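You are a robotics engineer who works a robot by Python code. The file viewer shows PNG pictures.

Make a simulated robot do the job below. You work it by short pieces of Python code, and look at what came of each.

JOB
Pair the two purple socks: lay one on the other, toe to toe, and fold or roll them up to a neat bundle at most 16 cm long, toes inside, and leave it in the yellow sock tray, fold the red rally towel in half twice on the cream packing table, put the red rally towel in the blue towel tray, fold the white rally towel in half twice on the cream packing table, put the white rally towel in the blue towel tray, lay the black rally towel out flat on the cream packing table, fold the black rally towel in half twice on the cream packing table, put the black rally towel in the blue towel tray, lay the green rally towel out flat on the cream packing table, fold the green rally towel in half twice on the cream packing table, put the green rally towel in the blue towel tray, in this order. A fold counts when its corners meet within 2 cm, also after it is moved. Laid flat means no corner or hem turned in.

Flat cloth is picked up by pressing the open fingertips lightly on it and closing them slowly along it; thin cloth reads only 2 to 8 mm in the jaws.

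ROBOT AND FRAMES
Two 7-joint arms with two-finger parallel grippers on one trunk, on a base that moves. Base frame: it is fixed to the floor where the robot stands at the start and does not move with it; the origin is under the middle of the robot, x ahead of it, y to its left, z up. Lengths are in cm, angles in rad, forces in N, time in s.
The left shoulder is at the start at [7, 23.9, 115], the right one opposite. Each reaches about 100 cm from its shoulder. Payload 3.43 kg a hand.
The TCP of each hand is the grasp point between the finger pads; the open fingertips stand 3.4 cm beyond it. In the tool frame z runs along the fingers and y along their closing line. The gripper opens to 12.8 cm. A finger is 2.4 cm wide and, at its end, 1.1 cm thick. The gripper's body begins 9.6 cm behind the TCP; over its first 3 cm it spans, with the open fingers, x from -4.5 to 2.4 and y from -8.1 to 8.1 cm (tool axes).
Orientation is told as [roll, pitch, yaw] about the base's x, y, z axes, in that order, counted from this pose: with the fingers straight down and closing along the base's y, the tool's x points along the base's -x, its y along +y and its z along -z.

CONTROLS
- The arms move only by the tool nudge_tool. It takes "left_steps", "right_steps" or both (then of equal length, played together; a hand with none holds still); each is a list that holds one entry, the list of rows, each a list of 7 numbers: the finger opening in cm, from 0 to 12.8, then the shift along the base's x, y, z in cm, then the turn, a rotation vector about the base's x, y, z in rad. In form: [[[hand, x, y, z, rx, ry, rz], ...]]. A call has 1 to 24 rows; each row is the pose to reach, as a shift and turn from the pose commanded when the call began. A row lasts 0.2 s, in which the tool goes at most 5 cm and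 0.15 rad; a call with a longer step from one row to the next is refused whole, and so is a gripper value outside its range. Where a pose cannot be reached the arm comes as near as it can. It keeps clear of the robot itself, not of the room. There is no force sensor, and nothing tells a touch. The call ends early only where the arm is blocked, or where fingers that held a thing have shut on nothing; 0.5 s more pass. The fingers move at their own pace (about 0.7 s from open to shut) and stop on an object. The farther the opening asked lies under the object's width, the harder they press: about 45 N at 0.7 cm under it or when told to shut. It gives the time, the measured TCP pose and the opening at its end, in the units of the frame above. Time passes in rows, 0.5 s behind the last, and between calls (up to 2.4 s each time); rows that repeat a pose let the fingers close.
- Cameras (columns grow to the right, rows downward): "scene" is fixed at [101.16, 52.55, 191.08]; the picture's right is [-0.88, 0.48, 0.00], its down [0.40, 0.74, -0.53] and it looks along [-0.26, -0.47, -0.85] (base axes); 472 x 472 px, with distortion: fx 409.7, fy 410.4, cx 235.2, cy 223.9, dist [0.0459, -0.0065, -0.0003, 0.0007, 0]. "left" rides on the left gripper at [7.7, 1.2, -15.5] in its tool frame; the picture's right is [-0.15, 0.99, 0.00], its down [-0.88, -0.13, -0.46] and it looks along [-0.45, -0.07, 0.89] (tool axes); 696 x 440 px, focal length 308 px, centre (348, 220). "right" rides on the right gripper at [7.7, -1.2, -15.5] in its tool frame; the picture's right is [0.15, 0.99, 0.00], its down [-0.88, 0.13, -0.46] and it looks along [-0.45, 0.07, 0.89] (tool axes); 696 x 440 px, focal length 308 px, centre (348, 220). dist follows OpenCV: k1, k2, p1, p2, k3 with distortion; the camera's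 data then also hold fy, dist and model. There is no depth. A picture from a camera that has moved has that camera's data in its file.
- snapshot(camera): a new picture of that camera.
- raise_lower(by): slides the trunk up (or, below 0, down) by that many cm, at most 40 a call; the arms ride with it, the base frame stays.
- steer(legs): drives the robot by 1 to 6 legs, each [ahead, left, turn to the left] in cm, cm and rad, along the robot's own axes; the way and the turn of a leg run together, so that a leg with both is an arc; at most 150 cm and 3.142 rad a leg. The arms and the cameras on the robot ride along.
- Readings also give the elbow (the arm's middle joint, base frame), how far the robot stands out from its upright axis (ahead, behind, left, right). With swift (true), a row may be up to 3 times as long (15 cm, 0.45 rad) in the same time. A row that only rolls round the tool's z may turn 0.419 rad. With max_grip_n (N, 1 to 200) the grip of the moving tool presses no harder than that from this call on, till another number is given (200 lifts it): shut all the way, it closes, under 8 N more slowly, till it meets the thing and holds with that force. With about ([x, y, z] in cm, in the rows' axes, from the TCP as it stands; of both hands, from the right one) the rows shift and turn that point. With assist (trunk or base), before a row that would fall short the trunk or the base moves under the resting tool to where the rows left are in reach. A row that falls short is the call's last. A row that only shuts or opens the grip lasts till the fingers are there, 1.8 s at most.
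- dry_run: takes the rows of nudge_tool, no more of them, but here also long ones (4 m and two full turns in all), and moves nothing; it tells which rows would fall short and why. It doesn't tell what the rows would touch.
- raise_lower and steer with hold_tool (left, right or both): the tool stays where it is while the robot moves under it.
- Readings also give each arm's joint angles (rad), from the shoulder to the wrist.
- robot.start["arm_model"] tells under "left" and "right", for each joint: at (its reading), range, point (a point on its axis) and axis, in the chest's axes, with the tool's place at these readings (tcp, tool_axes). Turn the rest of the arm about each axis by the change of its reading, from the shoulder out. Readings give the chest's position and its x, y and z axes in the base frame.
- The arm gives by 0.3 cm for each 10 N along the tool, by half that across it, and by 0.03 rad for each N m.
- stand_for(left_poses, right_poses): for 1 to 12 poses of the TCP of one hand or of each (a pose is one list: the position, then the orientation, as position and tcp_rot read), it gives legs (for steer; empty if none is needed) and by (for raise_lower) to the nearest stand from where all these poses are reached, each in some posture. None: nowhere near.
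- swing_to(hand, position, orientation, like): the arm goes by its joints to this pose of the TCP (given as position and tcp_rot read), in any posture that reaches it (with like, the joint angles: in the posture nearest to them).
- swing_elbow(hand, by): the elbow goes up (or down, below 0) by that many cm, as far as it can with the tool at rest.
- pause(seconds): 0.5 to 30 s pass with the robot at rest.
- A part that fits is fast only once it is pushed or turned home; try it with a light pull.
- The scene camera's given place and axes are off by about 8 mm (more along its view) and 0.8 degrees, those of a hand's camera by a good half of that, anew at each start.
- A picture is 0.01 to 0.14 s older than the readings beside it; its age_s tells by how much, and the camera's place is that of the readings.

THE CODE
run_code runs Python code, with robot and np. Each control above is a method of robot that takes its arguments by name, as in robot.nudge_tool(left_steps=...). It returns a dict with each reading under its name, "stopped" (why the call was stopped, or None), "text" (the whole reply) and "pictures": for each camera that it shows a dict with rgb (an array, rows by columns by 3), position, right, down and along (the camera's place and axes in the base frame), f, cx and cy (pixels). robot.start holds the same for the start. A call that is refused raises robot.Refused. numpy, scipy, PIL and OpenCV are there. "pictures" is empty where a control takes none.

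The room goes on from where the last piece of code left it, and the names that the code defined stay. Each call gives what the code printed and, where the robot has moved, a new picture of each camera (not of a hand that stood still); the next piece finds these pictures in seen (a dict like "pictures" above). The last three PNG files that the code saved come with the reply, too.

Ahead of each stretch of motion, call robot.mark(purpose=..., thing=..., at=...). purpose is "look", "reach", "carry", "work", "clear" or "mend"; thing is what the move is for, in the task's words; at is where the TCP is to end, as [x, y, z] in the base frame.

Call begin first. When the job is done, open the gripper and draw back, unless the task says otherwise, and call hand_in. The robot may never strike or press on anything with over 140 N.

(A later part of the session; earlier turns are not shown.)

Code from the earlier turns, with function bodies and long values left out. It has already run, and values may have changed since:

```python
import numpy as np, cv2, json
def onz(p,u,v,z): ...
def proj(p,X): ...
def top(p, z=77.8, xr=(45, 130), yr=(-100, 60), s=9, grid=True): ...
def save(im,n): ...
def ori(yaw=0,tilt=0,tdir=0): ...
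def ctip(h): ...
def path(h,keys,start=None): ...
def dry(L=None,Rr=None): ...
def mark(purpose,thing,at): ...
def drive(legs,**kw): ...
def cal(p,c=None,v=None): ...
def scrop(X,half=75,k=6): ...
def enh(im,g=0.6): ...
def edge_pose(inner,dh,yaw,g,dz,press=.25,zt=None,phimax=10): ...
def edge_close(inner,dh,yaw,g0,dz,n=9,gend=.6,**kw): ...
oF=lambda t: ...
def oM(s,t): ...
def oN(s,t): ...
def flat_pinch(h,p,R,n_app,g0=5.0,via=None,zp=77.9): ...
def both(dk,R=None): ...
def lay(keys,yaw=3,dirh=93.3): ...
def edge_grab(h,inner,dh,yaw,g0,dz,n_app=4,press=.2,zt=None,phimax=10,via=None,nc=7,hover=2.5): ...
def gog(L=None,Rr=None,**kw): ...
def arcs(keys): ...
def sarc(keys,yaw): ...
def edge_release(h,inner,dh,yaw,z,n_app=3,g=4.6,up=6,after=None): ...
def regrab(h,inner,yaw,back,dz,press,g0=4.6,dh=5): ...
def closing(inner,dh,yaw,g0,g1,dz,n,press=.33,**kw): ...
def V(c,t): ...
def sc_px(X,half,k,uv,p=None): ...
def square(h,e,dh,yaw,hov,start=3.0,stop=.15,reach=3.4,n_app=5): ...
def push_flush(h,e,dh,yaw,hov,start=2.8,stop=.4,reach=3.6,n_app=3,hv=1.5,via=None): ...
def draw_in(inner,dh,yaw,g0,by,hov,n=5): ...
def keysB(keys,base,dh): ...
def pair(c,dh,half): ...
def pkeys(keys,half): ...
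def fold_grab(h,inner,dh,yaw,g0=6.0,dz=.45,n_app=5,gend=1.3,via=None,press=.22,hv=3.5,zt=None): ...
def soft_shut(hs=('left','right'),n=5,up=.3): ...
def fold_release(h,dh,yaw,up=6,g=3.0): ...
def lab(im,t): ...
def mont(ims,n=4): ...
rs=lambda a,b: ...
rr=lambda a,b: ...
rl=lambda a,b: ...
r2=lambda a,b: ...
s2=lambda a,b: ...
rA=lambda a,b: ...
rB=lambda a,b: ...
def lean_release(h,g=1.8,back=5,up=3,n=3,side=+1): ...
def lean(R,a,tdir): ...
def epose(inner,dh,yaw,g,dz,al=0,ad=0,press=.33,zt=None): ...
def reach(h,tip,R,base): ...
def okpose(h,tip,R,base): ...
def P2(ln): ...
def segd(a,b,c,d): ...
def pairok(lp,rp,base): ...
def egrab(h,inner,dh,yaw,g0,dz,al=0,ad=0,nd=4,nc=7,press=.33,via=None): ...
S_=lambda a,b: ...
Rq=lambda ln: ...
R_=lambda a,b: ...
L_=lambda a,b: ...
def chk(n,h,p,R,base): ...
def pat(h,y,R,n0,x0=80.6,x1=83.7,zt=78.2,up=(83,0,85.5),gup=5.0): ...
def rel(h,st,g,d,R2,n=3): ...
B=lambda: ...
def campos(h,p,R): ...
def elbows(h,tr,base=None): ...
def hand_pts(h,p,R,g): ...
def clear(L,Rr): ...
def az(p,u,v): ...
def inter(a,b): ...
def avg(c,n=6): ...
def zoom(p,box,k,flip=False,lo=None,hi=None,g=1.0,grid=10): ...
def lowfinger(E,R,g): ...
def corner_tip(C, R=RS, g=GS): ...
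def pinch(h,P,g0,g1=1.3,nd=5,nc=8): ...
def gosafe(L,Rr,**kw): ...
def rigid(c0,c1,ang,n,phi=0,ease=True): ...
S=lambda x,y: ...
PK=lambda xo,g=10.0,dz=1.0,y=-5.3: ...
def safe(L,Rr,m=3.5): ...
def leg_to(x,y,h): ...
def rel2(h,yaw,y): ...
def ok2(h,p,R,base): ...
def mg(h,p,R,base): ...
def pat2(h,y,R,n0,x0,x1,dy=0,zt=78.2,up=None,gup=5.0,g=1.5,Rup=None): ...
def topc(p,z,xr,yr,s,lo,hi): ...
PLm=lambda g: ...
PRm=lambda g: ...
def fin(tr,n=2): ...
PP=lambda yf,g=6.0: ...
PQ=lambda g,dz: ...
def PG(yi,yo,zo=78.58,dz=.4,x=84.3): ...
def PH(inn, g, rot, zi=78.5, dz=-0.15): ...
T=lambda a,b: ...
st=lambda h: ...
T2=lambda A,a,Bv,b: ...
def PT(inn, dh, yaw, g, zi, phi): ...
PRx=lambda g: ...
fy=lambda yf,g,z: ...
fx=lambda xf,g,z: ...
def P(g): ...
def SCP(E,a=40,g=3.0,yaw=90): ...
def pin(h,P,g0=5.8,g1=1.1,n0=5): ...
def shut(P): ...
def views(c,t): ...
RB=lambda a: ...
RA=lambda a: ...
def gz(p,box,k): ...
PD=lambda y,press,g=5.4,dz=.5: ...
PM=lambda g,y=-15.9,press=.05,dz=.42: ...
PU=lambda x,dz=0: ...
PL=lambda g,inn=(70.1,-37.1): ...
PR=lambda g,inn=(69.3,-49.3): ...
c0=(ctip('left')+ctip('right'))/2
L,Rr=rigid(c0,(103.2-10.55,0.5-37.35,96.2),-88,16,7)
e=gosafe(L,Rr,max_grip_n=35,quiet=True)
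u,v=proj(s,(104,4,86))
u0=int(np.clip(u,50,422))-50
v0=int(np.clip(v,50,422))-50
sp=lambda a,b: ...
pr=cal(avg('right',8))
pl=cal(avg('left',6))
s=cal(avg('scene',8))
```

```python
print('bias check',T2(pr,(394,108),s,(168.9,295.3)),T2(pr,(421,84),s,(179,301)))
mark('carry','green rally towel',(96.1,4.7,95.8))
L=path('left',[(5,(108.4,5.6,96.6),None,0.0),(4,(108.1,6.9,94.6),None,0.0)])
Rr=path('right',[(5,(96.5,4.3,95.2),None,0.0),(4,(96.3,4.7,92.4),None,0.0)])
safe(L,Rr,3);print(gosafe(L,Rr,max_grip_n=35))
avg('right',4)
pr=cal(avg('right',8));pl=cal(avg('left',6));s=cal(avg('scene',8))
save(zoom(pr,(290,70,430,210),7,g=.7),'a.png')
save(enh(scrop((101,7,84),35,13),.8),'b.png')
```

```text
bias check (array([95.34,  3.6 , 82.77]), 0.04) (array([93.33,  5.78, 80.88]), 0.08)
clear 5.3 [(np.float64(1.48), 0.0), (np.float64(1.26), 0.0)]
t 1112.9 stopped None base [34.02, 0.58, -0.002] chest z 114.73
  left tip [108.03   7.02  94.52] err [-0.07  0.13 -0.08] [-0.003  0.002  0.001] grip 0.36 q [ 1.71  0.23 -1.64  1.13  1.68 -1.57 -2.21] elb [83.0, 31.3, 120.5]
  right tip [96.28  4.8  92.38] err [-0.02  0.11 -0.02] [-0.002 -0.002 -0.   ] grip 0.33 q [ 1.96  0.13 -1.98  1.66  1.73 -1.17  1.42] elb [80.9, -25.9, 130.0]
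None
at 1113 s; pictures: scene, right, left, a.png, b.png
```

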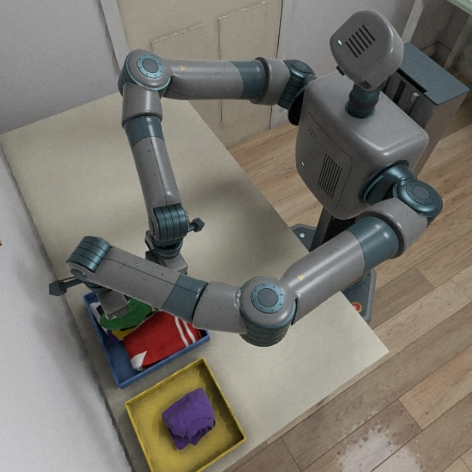

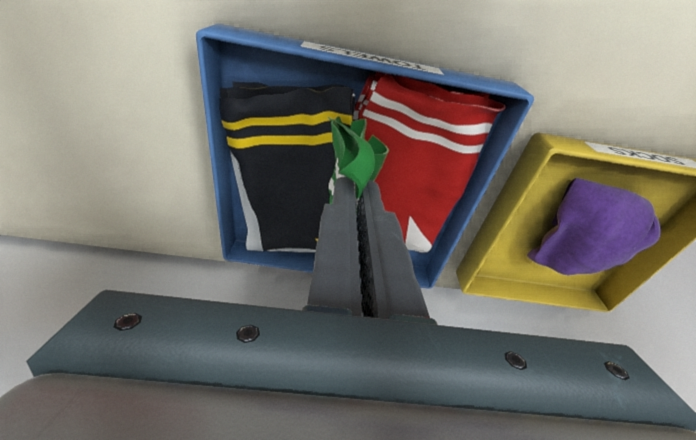

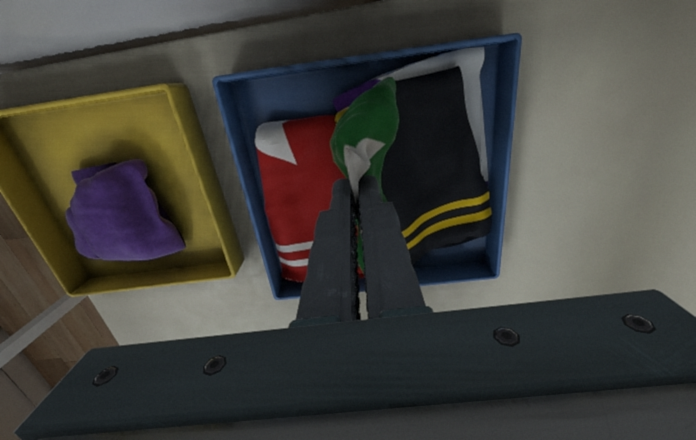

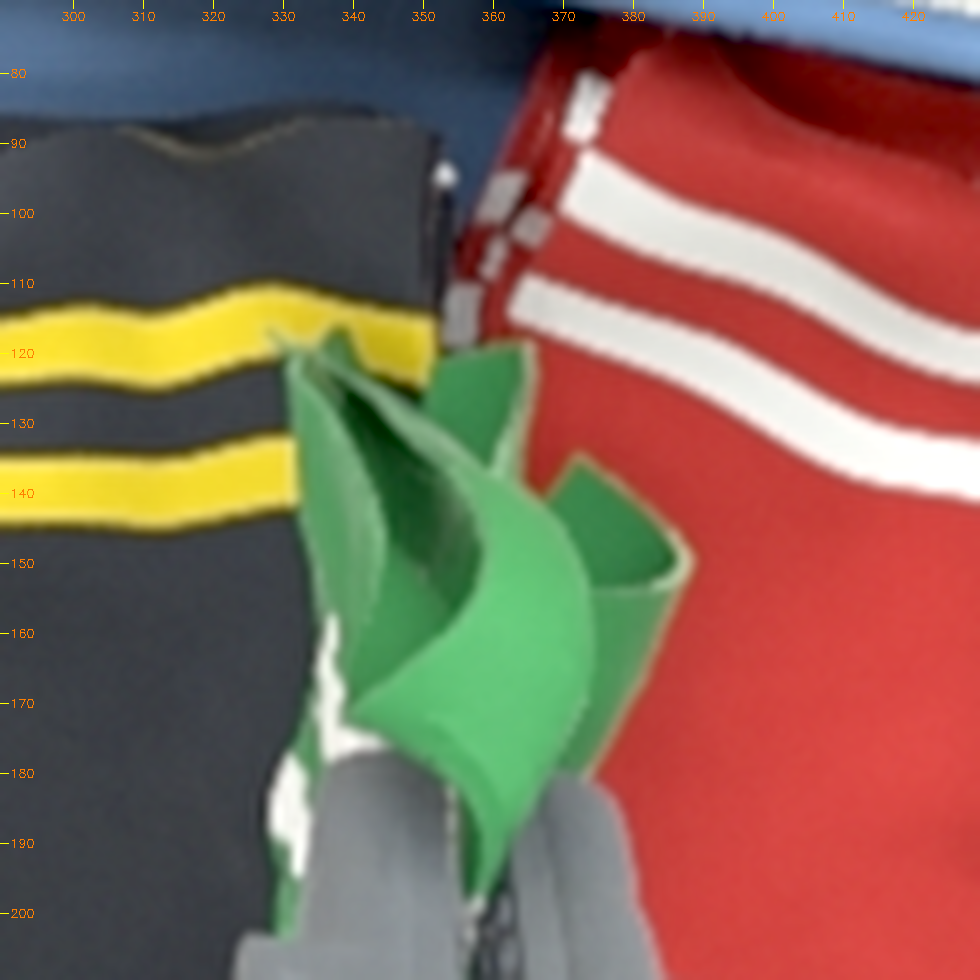

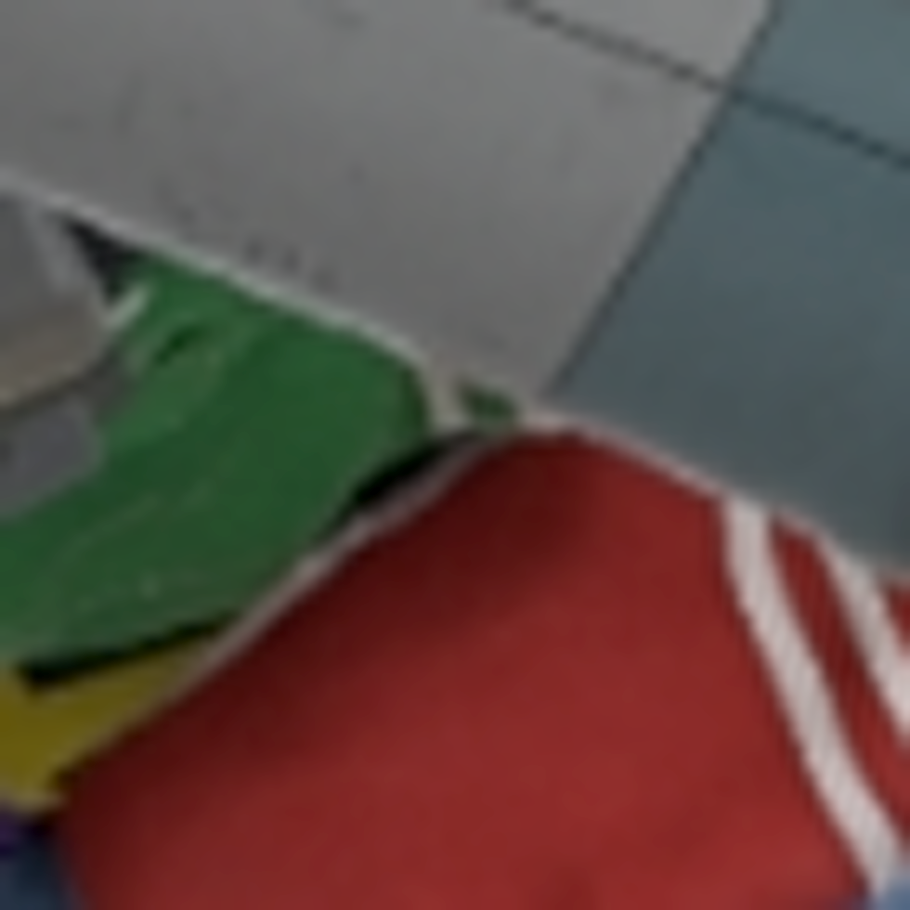

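```python
for nm,px in (('c1',(372,135)),('c2',(365,119)),('c3',(338,116)),('c4',(329,117))): print(nm,[onz(pr,*px,z).round(1) for z in (81,82.5,84)])
H1=(pl,pr,s)
mark('carry','green rally towel',(96.1,10.2,90.2))
L=path('left',[(4,(108.3,8.4,91.6),None,0.0),(4,(108.3,11.2,88.2),None,0.0)])
Rr=path('right',[(4,(96.3,6.6,89.9),None,0.0),(4,(96.3,10.2,86.9),None,0.0)])
safe(L,Rr,3);print(gosafe(L,Rr,max_grip_n=35))
pr=cal(avg('right',8));pl=cal(avg('left',6));s=cal(avg('scene',8))
save(zoom(pr,(250,70,410,220),7,g=.7),'a.png')
save(np.hstack([enh(top(pl,81,xr=(88,120),yr=(-2,22),s=26),.7),enh(top(pr,81,xr=(88,120),yr=(-2,22),s=26),.8)]),'b.png')
```

```text
c1 [array([97. ,  6.6, 81. ]), array([96.4,  6.4, 82.5]), array([95.7,  6.3, 84. ])]
c2 [array([95.6,  5.6, 81. ]), array([95. ,  5.5, 82.5]), array([94.5,  5.4, 84. ])]
c3 [array([95.8,  3.1, 81. ]), array([95.2,  3.1, 82.5]), array([94.7,  3.1, 84. ])]
c4 [array([96.1,  2.3, 81. ]), array([95.5,  2.3, 82.5]), array([94.9,  2.4, 84. ])]
clear 5.3 [(np.float64(1.22), 0), (np.float64(1.34), 0.0)]
t 1115.5 stopped None base [34.02, 0.58, -0.002] chest z 114.79
  left tip [108.26  11.35  88.16] err [-0.04  0.16 -0.04] [-0.003  0.002  0.001] grip 0.36 q [ 1.62  0.32 -1.65  1.19  1.61 -1.5  -2.24] elb [82.6, 35.0, 116.7]
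  right tip [96.3  10.29 86.86] err [-0.    0.11 -0.04] [-0.004 -0.    -0.001] grip 0.33 q [ 1.87 -0.   -2.01  1.55  1.68 -1.14  1.46] elb [82.2, -20.1, 126.1]
None
at 1116 s; pictures: scene, right, left, a.png, b.png
```

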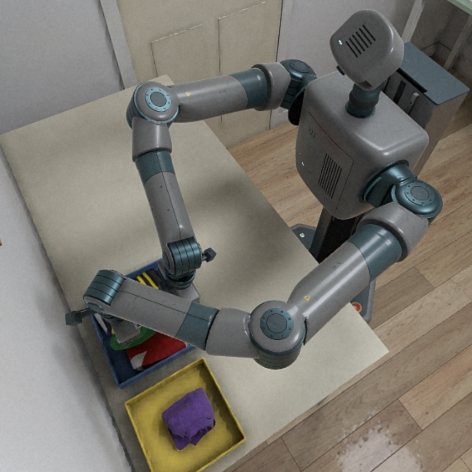

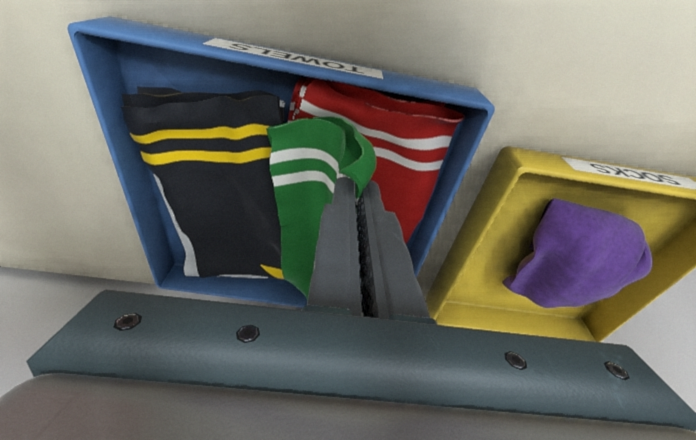

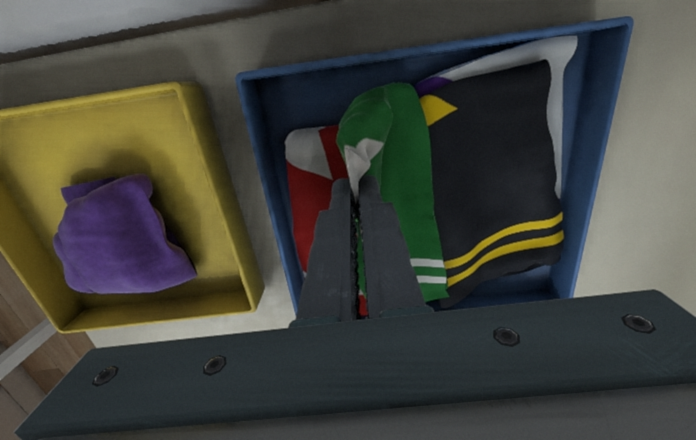

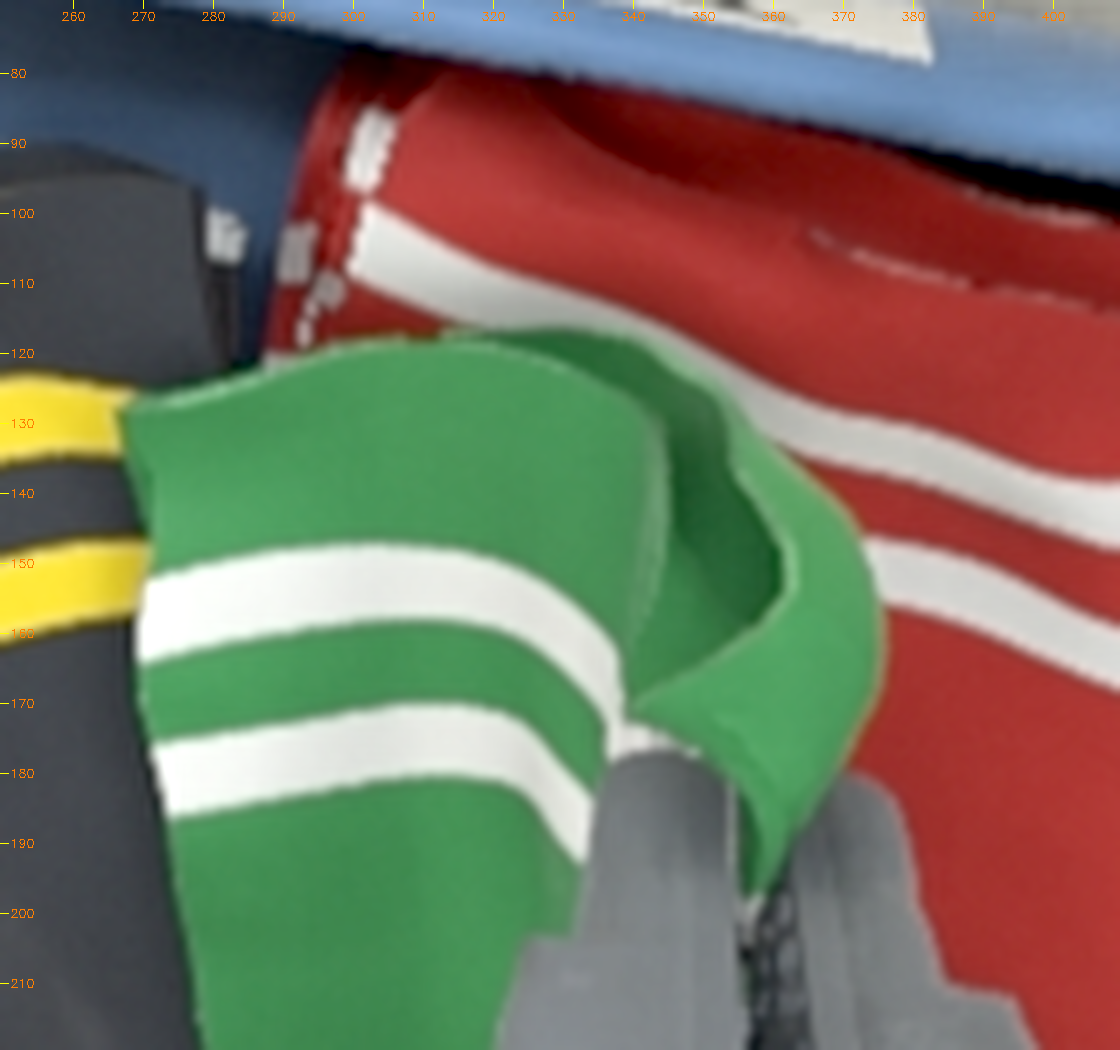

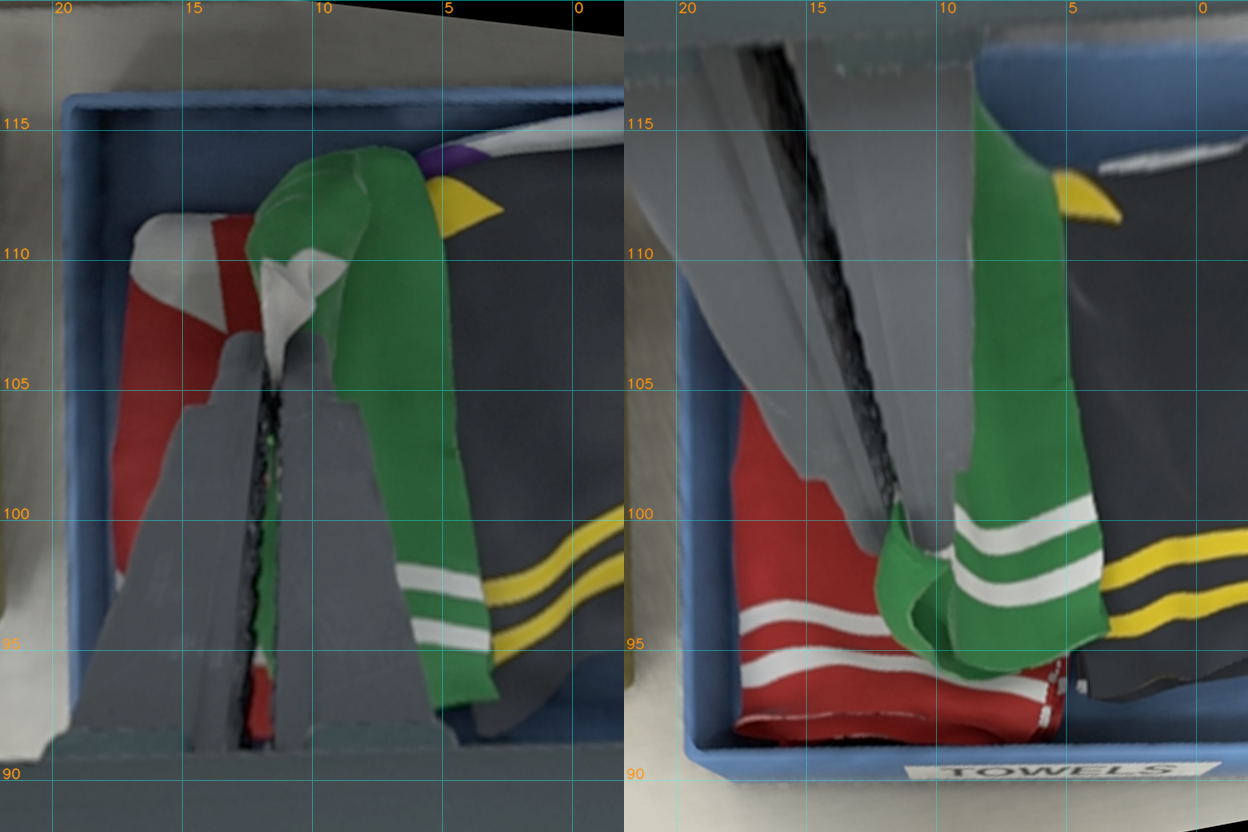

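```python
H2=(pl,pr,s)
mark('carry','green rally towel',(96.2,14.3,85.8))
L=path('left',[(3,(108.3,13.2,85.6),None,0.0),(3,(108.3,14.5,83.2),None,0.0)])
Rr=path('right',[(3,(96.2,12.7,84.4),None,0.0),(3,(96.1,14.3,82.4),None,0.0)])
safe(L,Rr,3);print(gosafe(L,Rr,max_grip_n=35))
pr=cal(avg('right',8));pl=cal(avg('left',6));s=cal(avg('scene',8))
save(zoom(pr,(200,80,400,240),6,g=.7),'a.png')
save(np.hstack([enh(top(pl,81,xr=(88,120),yr=(-2,22),s=26),.7),enh(top(pr,81,xr=(88,120),yr=(-2,22),s=26),.8)]),'b.png')
u,v=proj(pl,(95,6,81)).astype(int);save(zoom(pl,(u-45,v-45,u+35,v+25),12,g=.7),'c.png')
```

```text
clear 5.4 [(np.float64(1.16), 0), (np.float64(1.3), 0.0)]
t 1117.3 stopped None base [34.02, 0.58, -0.002] chest z 114.79
  left tip [108.27  14.7   83.17] err [-0.03  0.21 -0.03] [-0.003  0.002  0.001] grip 0.36 q [ 1.57  0.38 -1.69  1.21  1.58 -1.43 -2.27] elb [81.99, 37.3, 114.2]
  right tip [96.14 14.41 82.33] err [ 0.04  0.13 -0.07] [-0.004 -0.    -0.001] grip 0.33 q [ 1.79 -0.11 -2.04  1.44  1.65 -1.1   1.48] elb [82.41, -15.6, 122.7]
None
at 1117 s; pictures: scene, right, left, a.png, b.png, c.png
```

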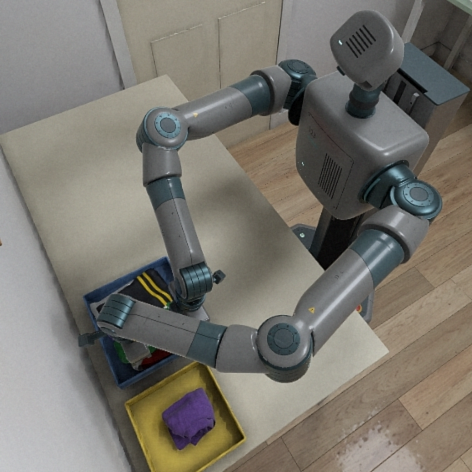

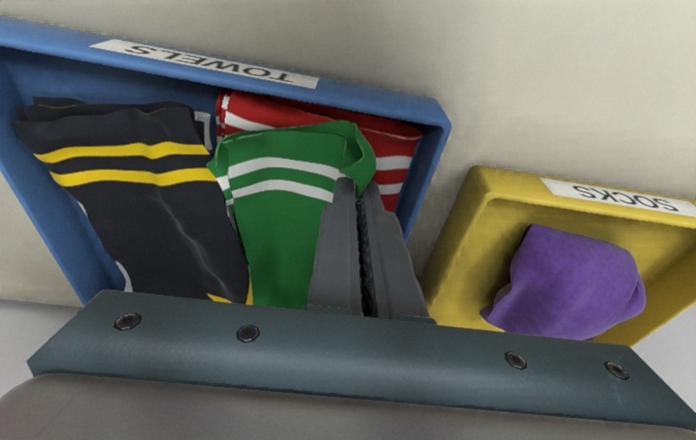

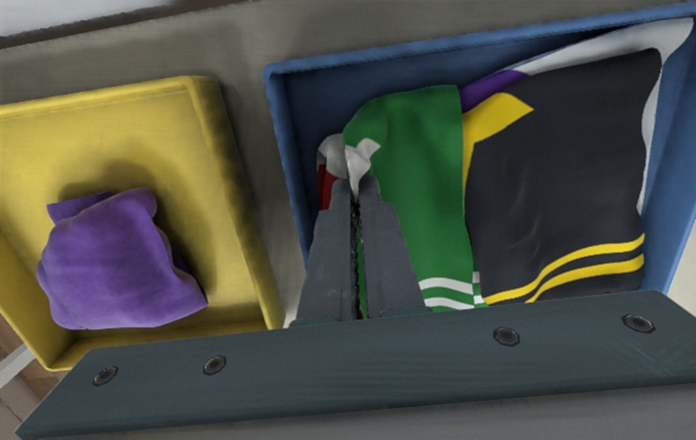

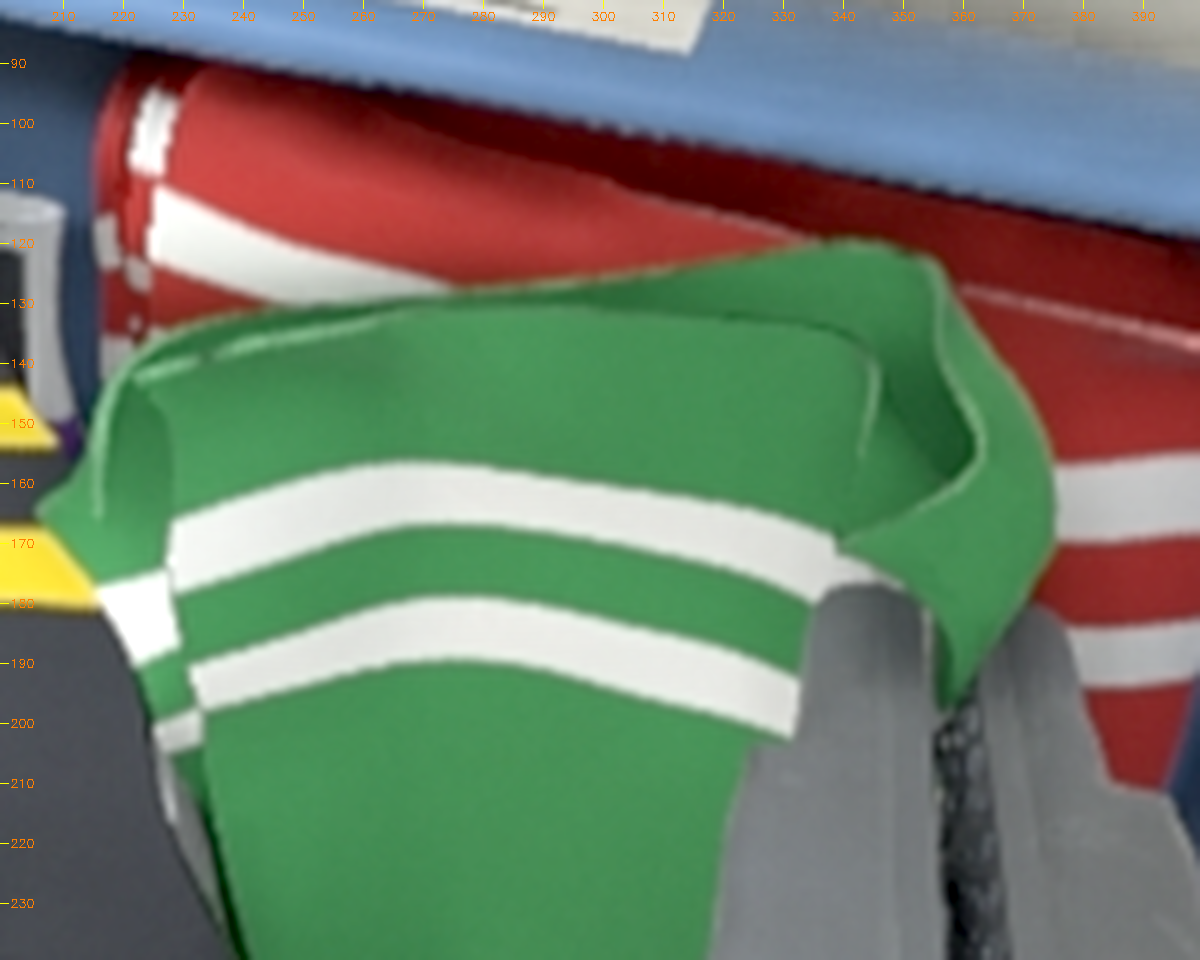

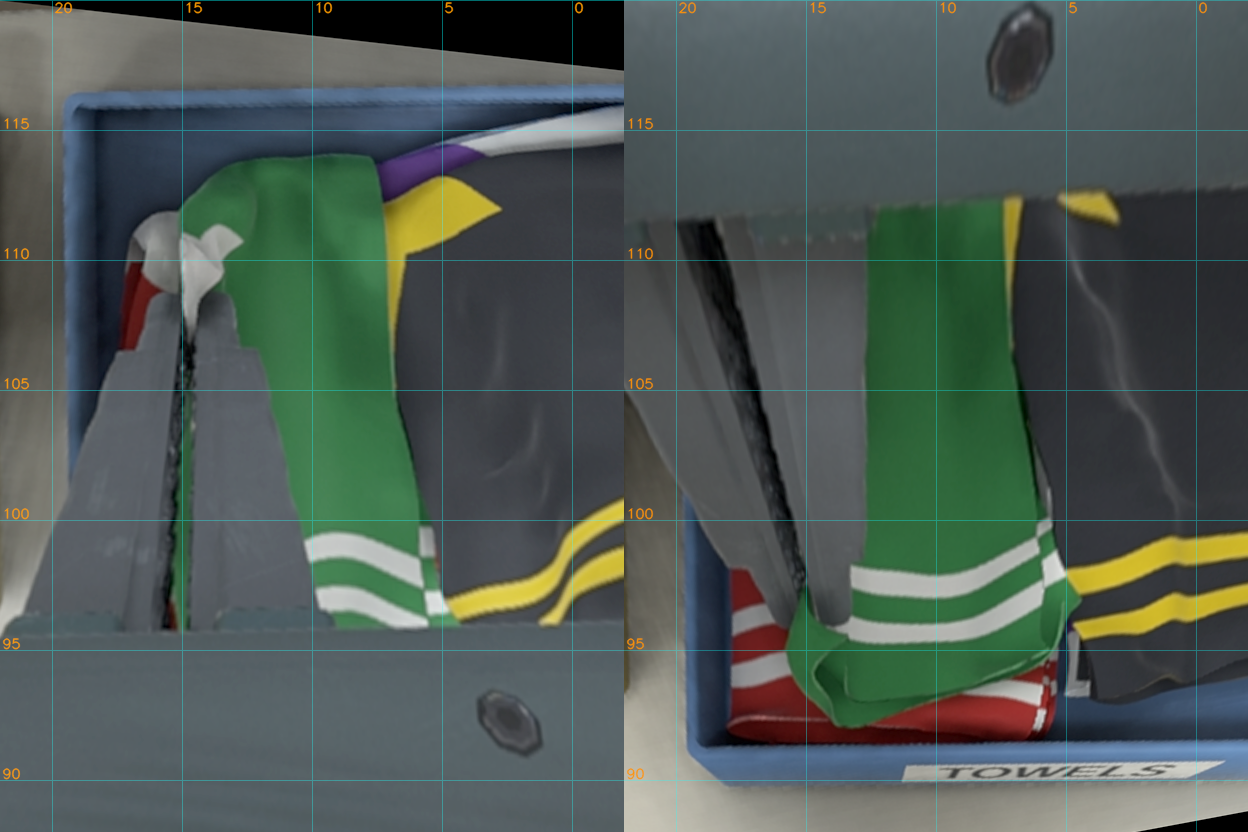

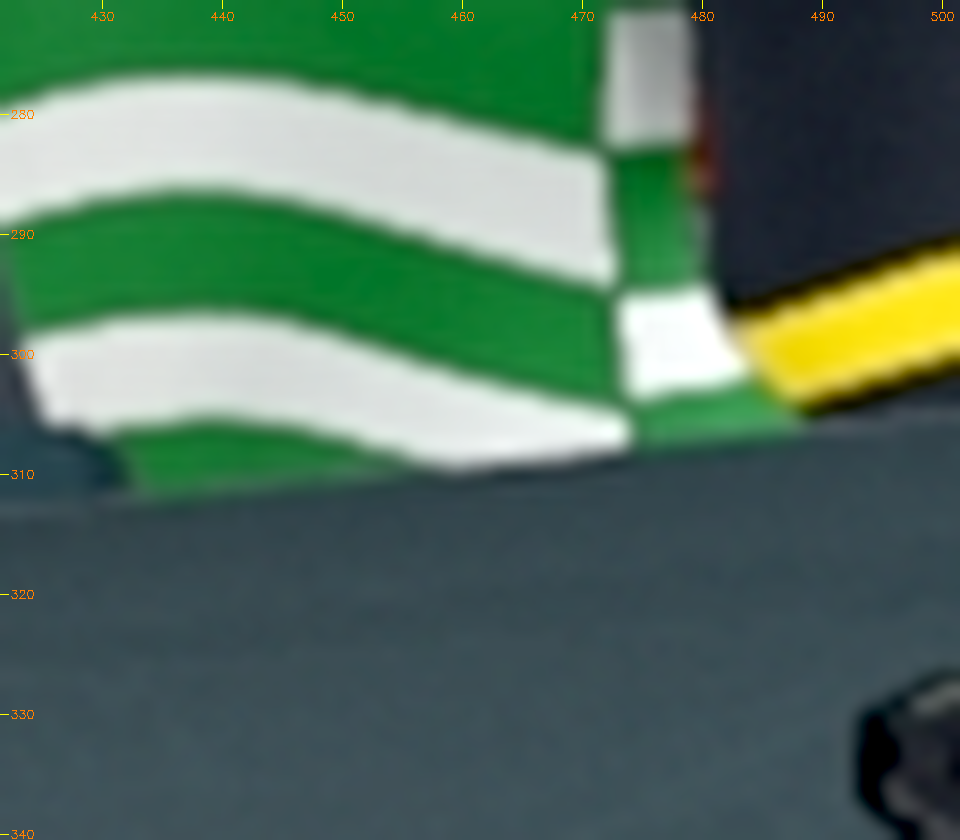

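```python
H3=(pl,pr,s)
mark('carry','green rally towel',(96.3,15.3,85.3))
L=path('left',[(4,(108.4,14.7,82.6),None,0.0)])
Rr=path('right',[(4,(96.3,15.3,81.9),None,0.0)])
safe(L,Rr,3);print(gosafe(L,Rr,max_grip_n=35))
pr=cal(avg('right',8));pl=cal(avg('left',6))
save(zoom(pr,(190,90,390,250),6,g=.7),'a.png')
```

```text
clear 5.5 [(np.float64(0.16), 0), (np.float64(0.28), 0.0)]
t 1118.6 stopped None base [34.02, 0.58, -0.002] chest z 114.79
  left tip [108.29  14.91  82.59] err [-0.11  0.22 -0.01] [-0.003  0.002  0.001] grip 0.36 q [ 1.56  0.38 -1.69  1.21  1.58 -1.42 -2.27] elb [81.9, 37.4, 113.9]
  right tip [96.28 15.44 81.89] err [-0.02  0.16 -0.01] [-0.004 -0.    -0.001] grip 0.33 q [ 1.78 -0.13 -2.04  1.4   1.65 -1.11  1.48] elb [82.3, -14.6, 122.1]
None
at 1119 s; pictures: scene, right, left, a.png
```

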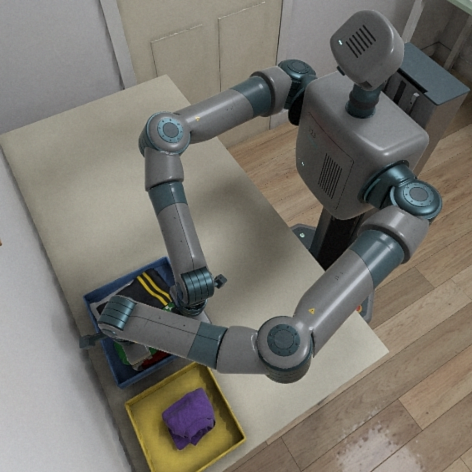

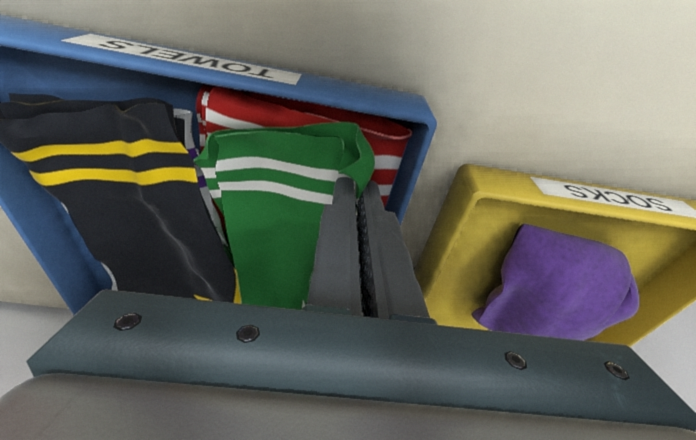

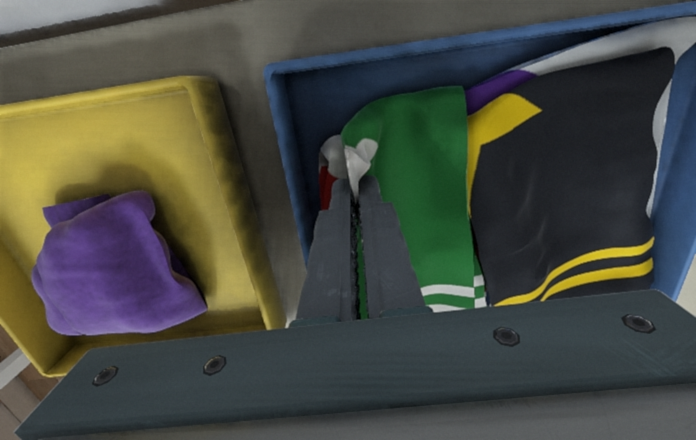

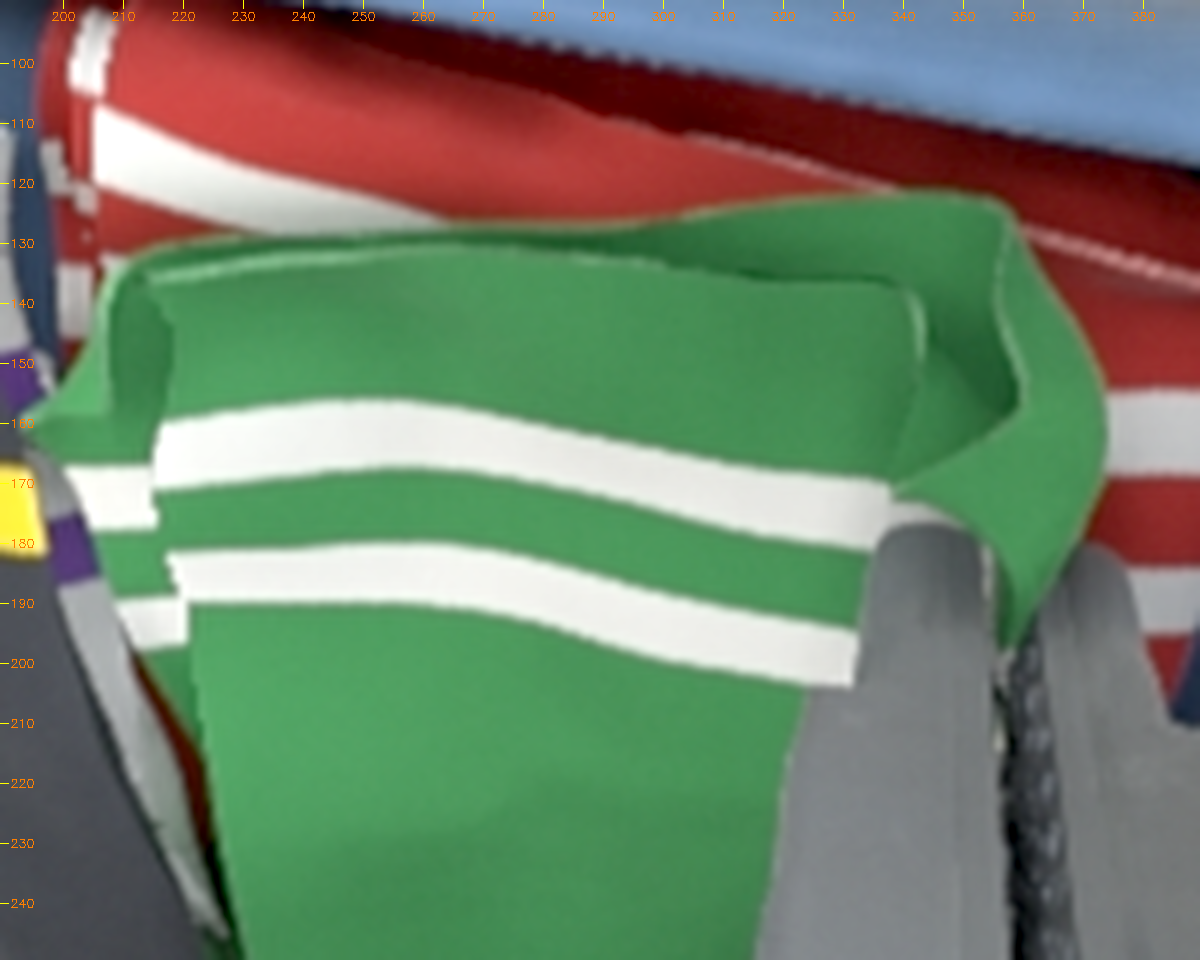

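```python
H4=(pl,pr)
mark('clear','green rally towel',(104.1,6,90.9))
pL=ctip('left')
L=path('left',[(3,pL+[0,1.0,.1],None,2.6),(4,pL+[0,1.2,6.0],None,3.4),(6,(103.5,6.0,87.5),lean(ori(-180),10,180),7.0)])
safe(L,None,2.5);print(gosafe(L,None,max_grip_n=35))
pr=cal(avg('right',8));pl=cal(avg('left',10))
save(zoom(pr,(170,105,290,215),9,g=.7),'a.png')
u,v=proj(pl,(95.5,6.5,81.5)).astype(int);print(u,v);save(zoom(pl,(u-45,v-45,u+40,v+30),13,g=.7),'b.png')
```

```text
clear 4.6 [(np.float64(2.88), 0.035)]
t 1121.8 stopped None base [34.02, 0.58, -0.002] chest z 114.52
  left tip [103.46   6.2   87.52] err [-0.03  0.21  0.02] [-0.003  0.001 -0.003] grip 6.96 q [ 1.61  0.2  -1.65  1.07  1.77 -1.63 -2.27] elb [83.5, 29.9, 115.9]
  right tip [96.29 15.42 81.87] err [-0.01  0.14 -0.03] [-0.004 -0.    -0.001] grip 0.33 q [ 1.78 -0.13 -2.04  1.4   1.66 -1.11  1.47] elb [82.3, -14.7, 121.9]
None
359 230
at 1122 s; pictures: scene, left, a.png, b.png
```

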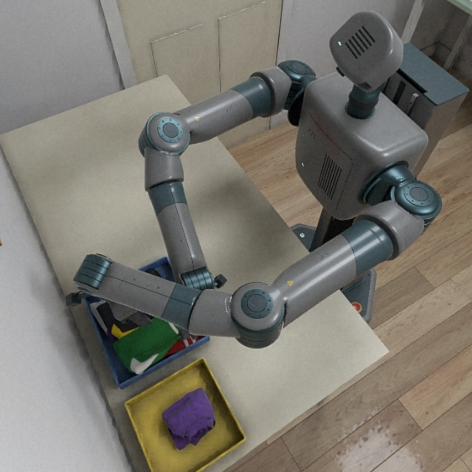

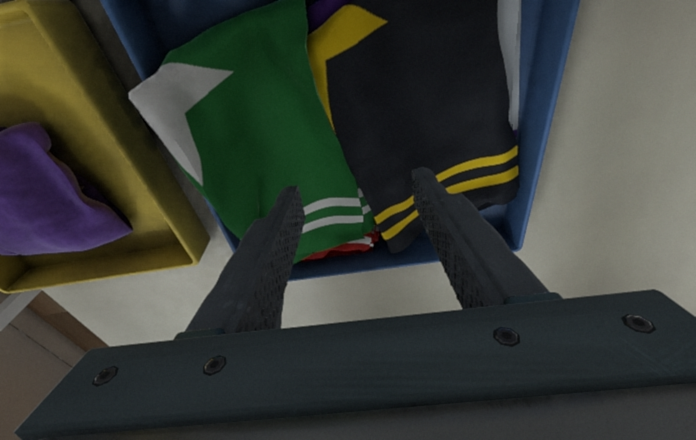

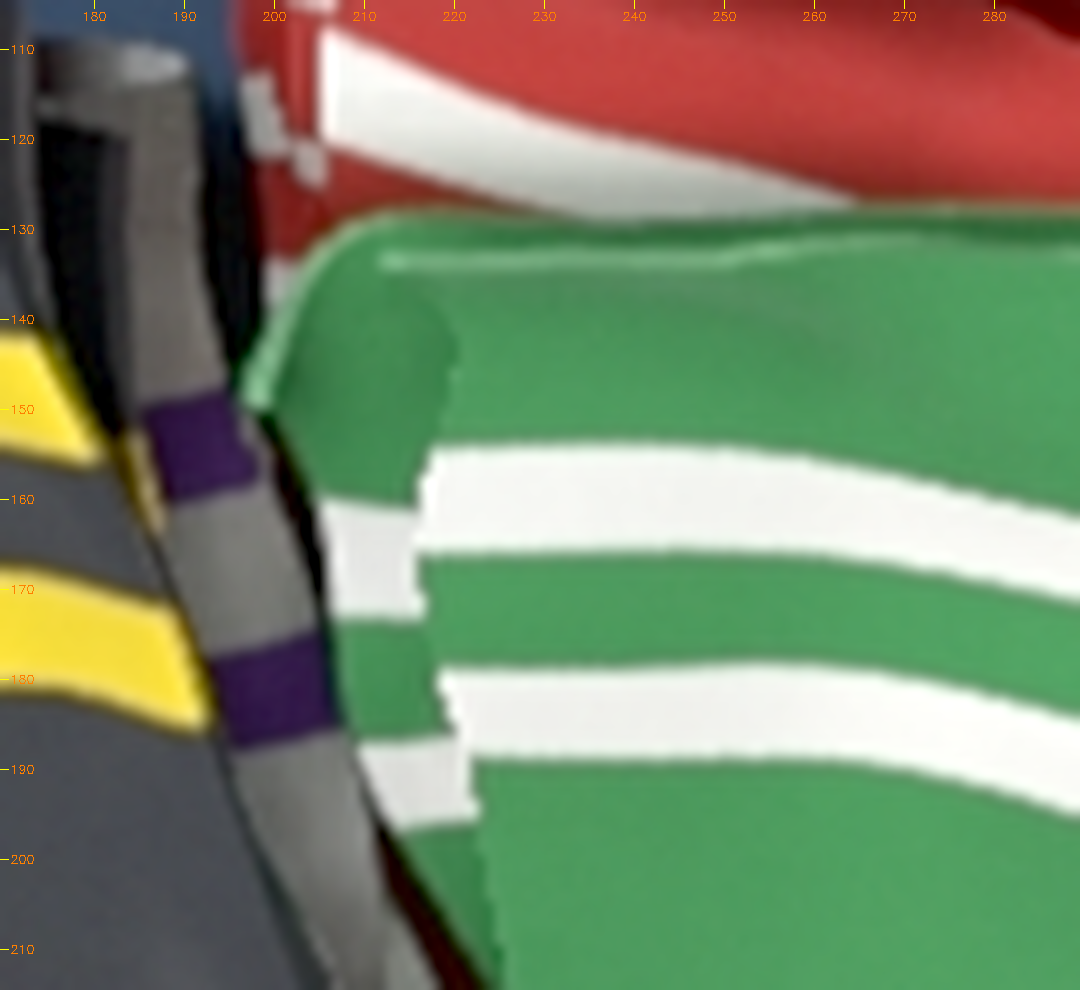

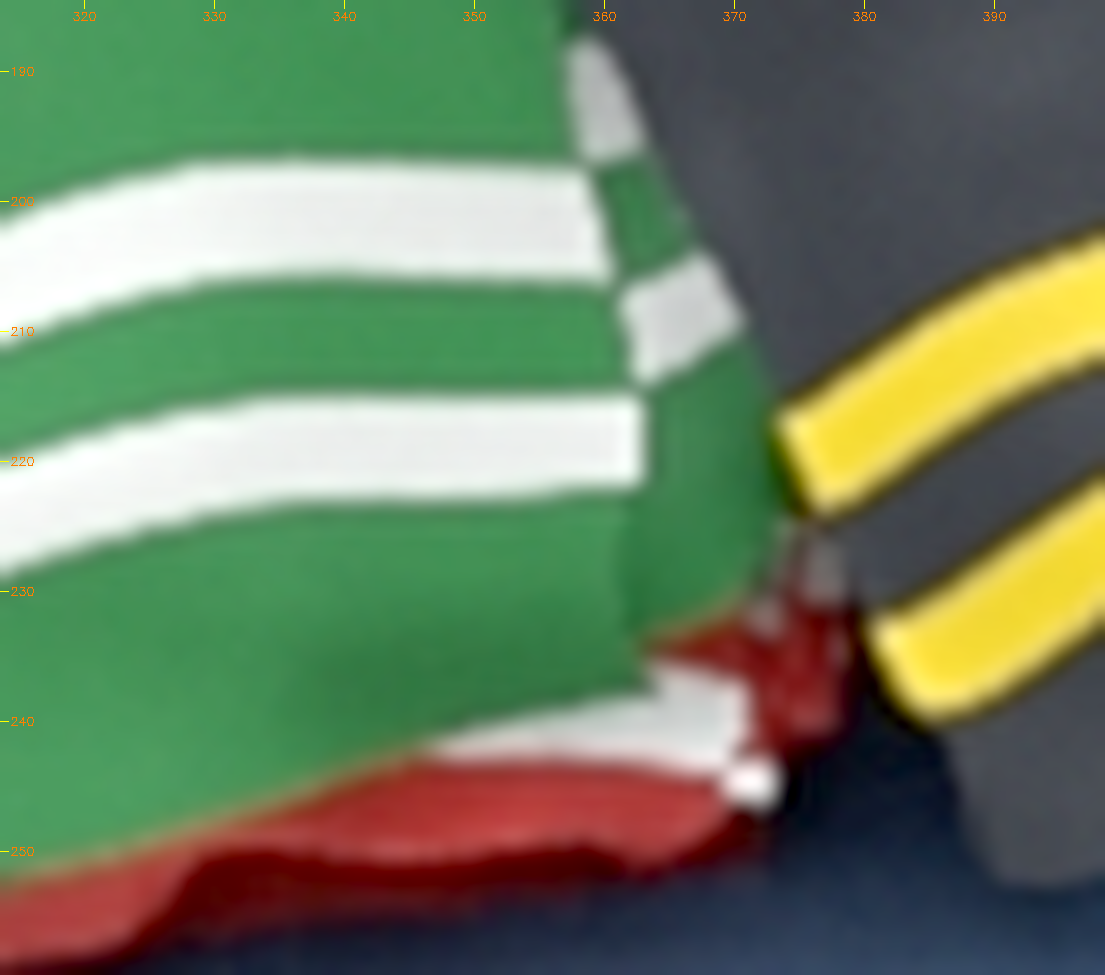

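```python
H5=(pl,pr)
print('c3',T((374.5,222),(197,149)),T((373,226),(197,149)));print('c4',T((364,238),(212,133)))
print('s4',T((363,222),(217,154.5)),T((363,215),(216,166)))
print('s3',T((371,209.5),(204.5,160)),T((367.5,204),(206,173)))
print('red stripe',T((371,237),(207,134)),'red s',T((370,244),(205,120)))
s=cal(avg('scene',8))
print('tube end',T2(pl,(129,93),s,(134,371)),[onz(pl,129,93,z).round(1) for z in (82,83,84)])
save(np.hstack([enh(top(pl,81.5,xr=(88,120),yr=(-2,24),s=26),.6),enh(top(s,81.5,xr=(88,120),yr=(-2,24),s=26),.8)]),'b.png')
```

```text
c3 (array([95.83,  5.06, 80.79]), 0.07) (array([95.63,  5.24, 81.13]), 0.06)
c4 (array([94.31,  6.29, 81.17]), 0.08)
s4 (array([95.99,  6.23, 80.73]), 0.14) (array([96.86,  6.12, 80.77]), 0.13)
s3 (array([96.93,  5.21, 80.2 ]), 0.05) (array([97.78,  5.41, 80.49]), 0.02)
red stripe (array([94.41,  5.77, 81.16]), 0.27) red s (array([93.51,  5.87, 81.21]), 0.17)
tube end (array([111.08,  18.7 ,  84.81]), 0.01) [array([110.6,  20.6,  82. ]), array([110.8,  19.9,  83. ]), array([110.9,  19.2,  84. ])]
at 1122 s; pictures: b.png
```

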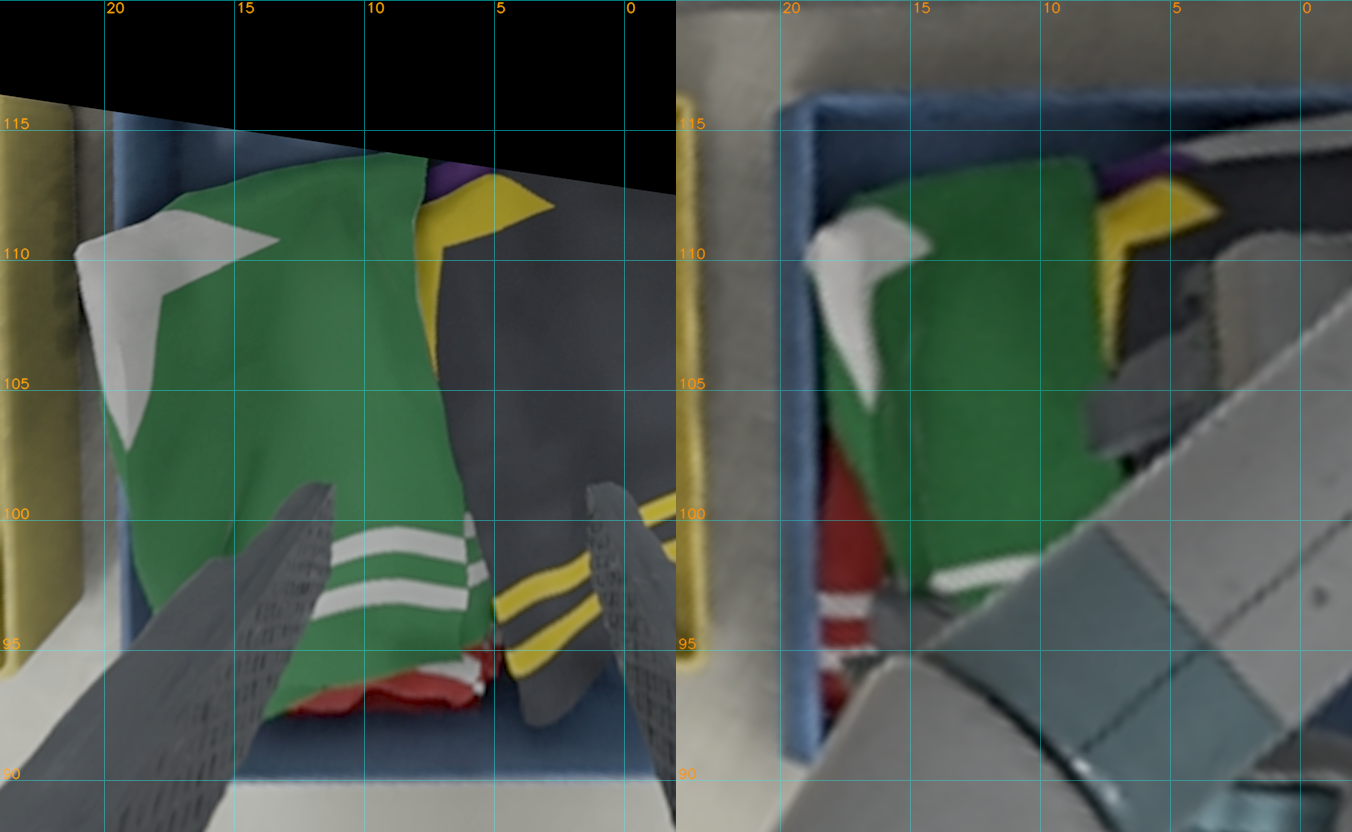

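```python
mark('clear','green rally towel',(90.3,7,89))
pR=ctip('right')
Rr=path('right',[(3,pR+[0,.65,.15],None,1.9),(4,pR+[0,.9,6.0],None,2.6),(8,(92.5,7.0,86.3),lean(ori(0),40,0),6.0)])
dry(None,Rr)
safe(None,Rr,2.5);print(gosafe(None,Rr,max_grip_n=35))
pr=cal(avg('right',10));pl=cal(avg('left',10))
u,v=proj(pr,(95.5,6.5,80.5)).astype(int);print(u,v,pr['position'].round(1));save(zoom(pr,(u-40,v-35,u+70,v+35),13,g=.6),'a.png')
u,v=proj(pl,(95.5,6.5,81.5)).astype(int);save(zoom(pl,(u-45,v-45,u+40,v+30),13,g=.7),'b.png')
```

```text
dry 15 {'right': (np.float64(2.21), 0.062)} right hand would fall short: row 5, 6, 7, 8 (row 5: the arm would meet the other arm; short by 0.8 cm and 0.0 rad; another posture of the arm reaches the last pose; with assist the robot looks for a place from which the rows are in reach)
clear 3.5 [(np.float64(2.21), 0.062)]
Traceback (most recent call last):
  File "code403", line 5, in <module>
    safe(None,Rr,2.5);print(gosafe(None,Rr,max_grip_n=35))
                            ~~~~~~^^^^^^^^^^^^^^^^^^^^^^^
  File "code192", line 10, in gosafe
    try: go(L,Rr,**kw);return None
         ~~^^^^^^^^^^^
  File "code19", line 10, in go
    if 'every row is in reach' not in d['text']: raise RuntimeError('dry: '+d['text'])
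                                                 ^^^^^^^^^^^^^^^^^^^^^^^^^^^^^^^^^^^^^
RuntimeError: dry: right hand would fall short: row 5, 6, 7, 8 (row 5: the arm would meet the other arm; short by 0.8 cm and 0.0 rad; another posture of the arm reaches the last pose; with assist the robot looks for a place from which the rows are in reach)
at 1122 s; pictures: scene
```

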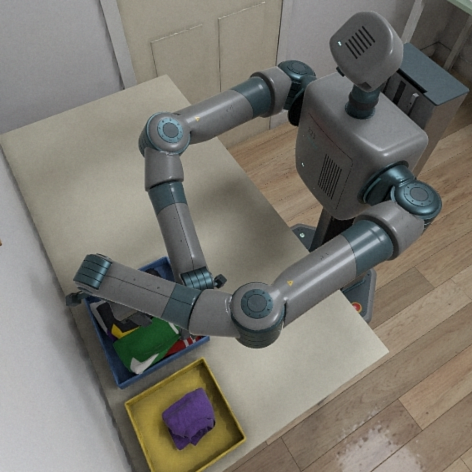

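```python
Rr=path('right',[(3,pR+[0,.65,.15],None,1.9),(4,pR+[0,.7,5.0],None,2.6),(8,(92.5,7.0,86.3),lean(ori(0),40,0),6.0)])
L=path('left',[(6,(106,8.5,91.5),None,8.0),(9,(104.5,6.5,88.5),None,8.0)])
r=dry(L,Rr)
if 'every row' in r['text']:
    safe(L,Rr,2.5);print(gosafe(L,Rr,max_grip_n=35))
    pr=cal(avg('right',10));pl=cal(avg('left',10))
    u,v=proj(pr,(95.5,6.5,80.5)).astype(int);print(u,v,pr['position'].round(1));save(zoom(pr,(u-40,v-35,u+70,v+35),13,g=.6),'a.png')
    u,v=proj(pl,(95.5,6.5,81.5)).astype(int);save(zoom(pl,(u-45,v-45,u+40,v+30),13,g=.7),'b.png')
```

```text
dry 15 {'left': (np.float64(1.38), 0), 'right': (np.float64(2.08), 0.062)} every row is in reach
clear 5.3 [(np.float64(1.38), 0), (np.float64(2.08), 0.062)]
t 1125.3 stopped None base [34.02, 0.58, -0.002] chest z 114.85
  left tip [104.44   6.63  88.46] err [-0.05  0.14 -0.04] [-0.002  0.003 -0.001] grip 7.95 q [ 1.61  0.19 -1.63  1.02  1.76 -1.66 -2.31] elb [83.6, 29.3, 116.2]
  right tip [92.48  7.1  86.32] err [-0.02  0.1   0.02] [-0.002  0.     0.001] grip 6.03 q [ 1.99 -0.09 -2.21  2.05  1.   -1.2   2.34] elb [80.4, -16.9, 130.4]
None
345 145 [74.6  5.8 96. ]
at 1125 s; pictures: scene, right, left, a.png, b.png
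```

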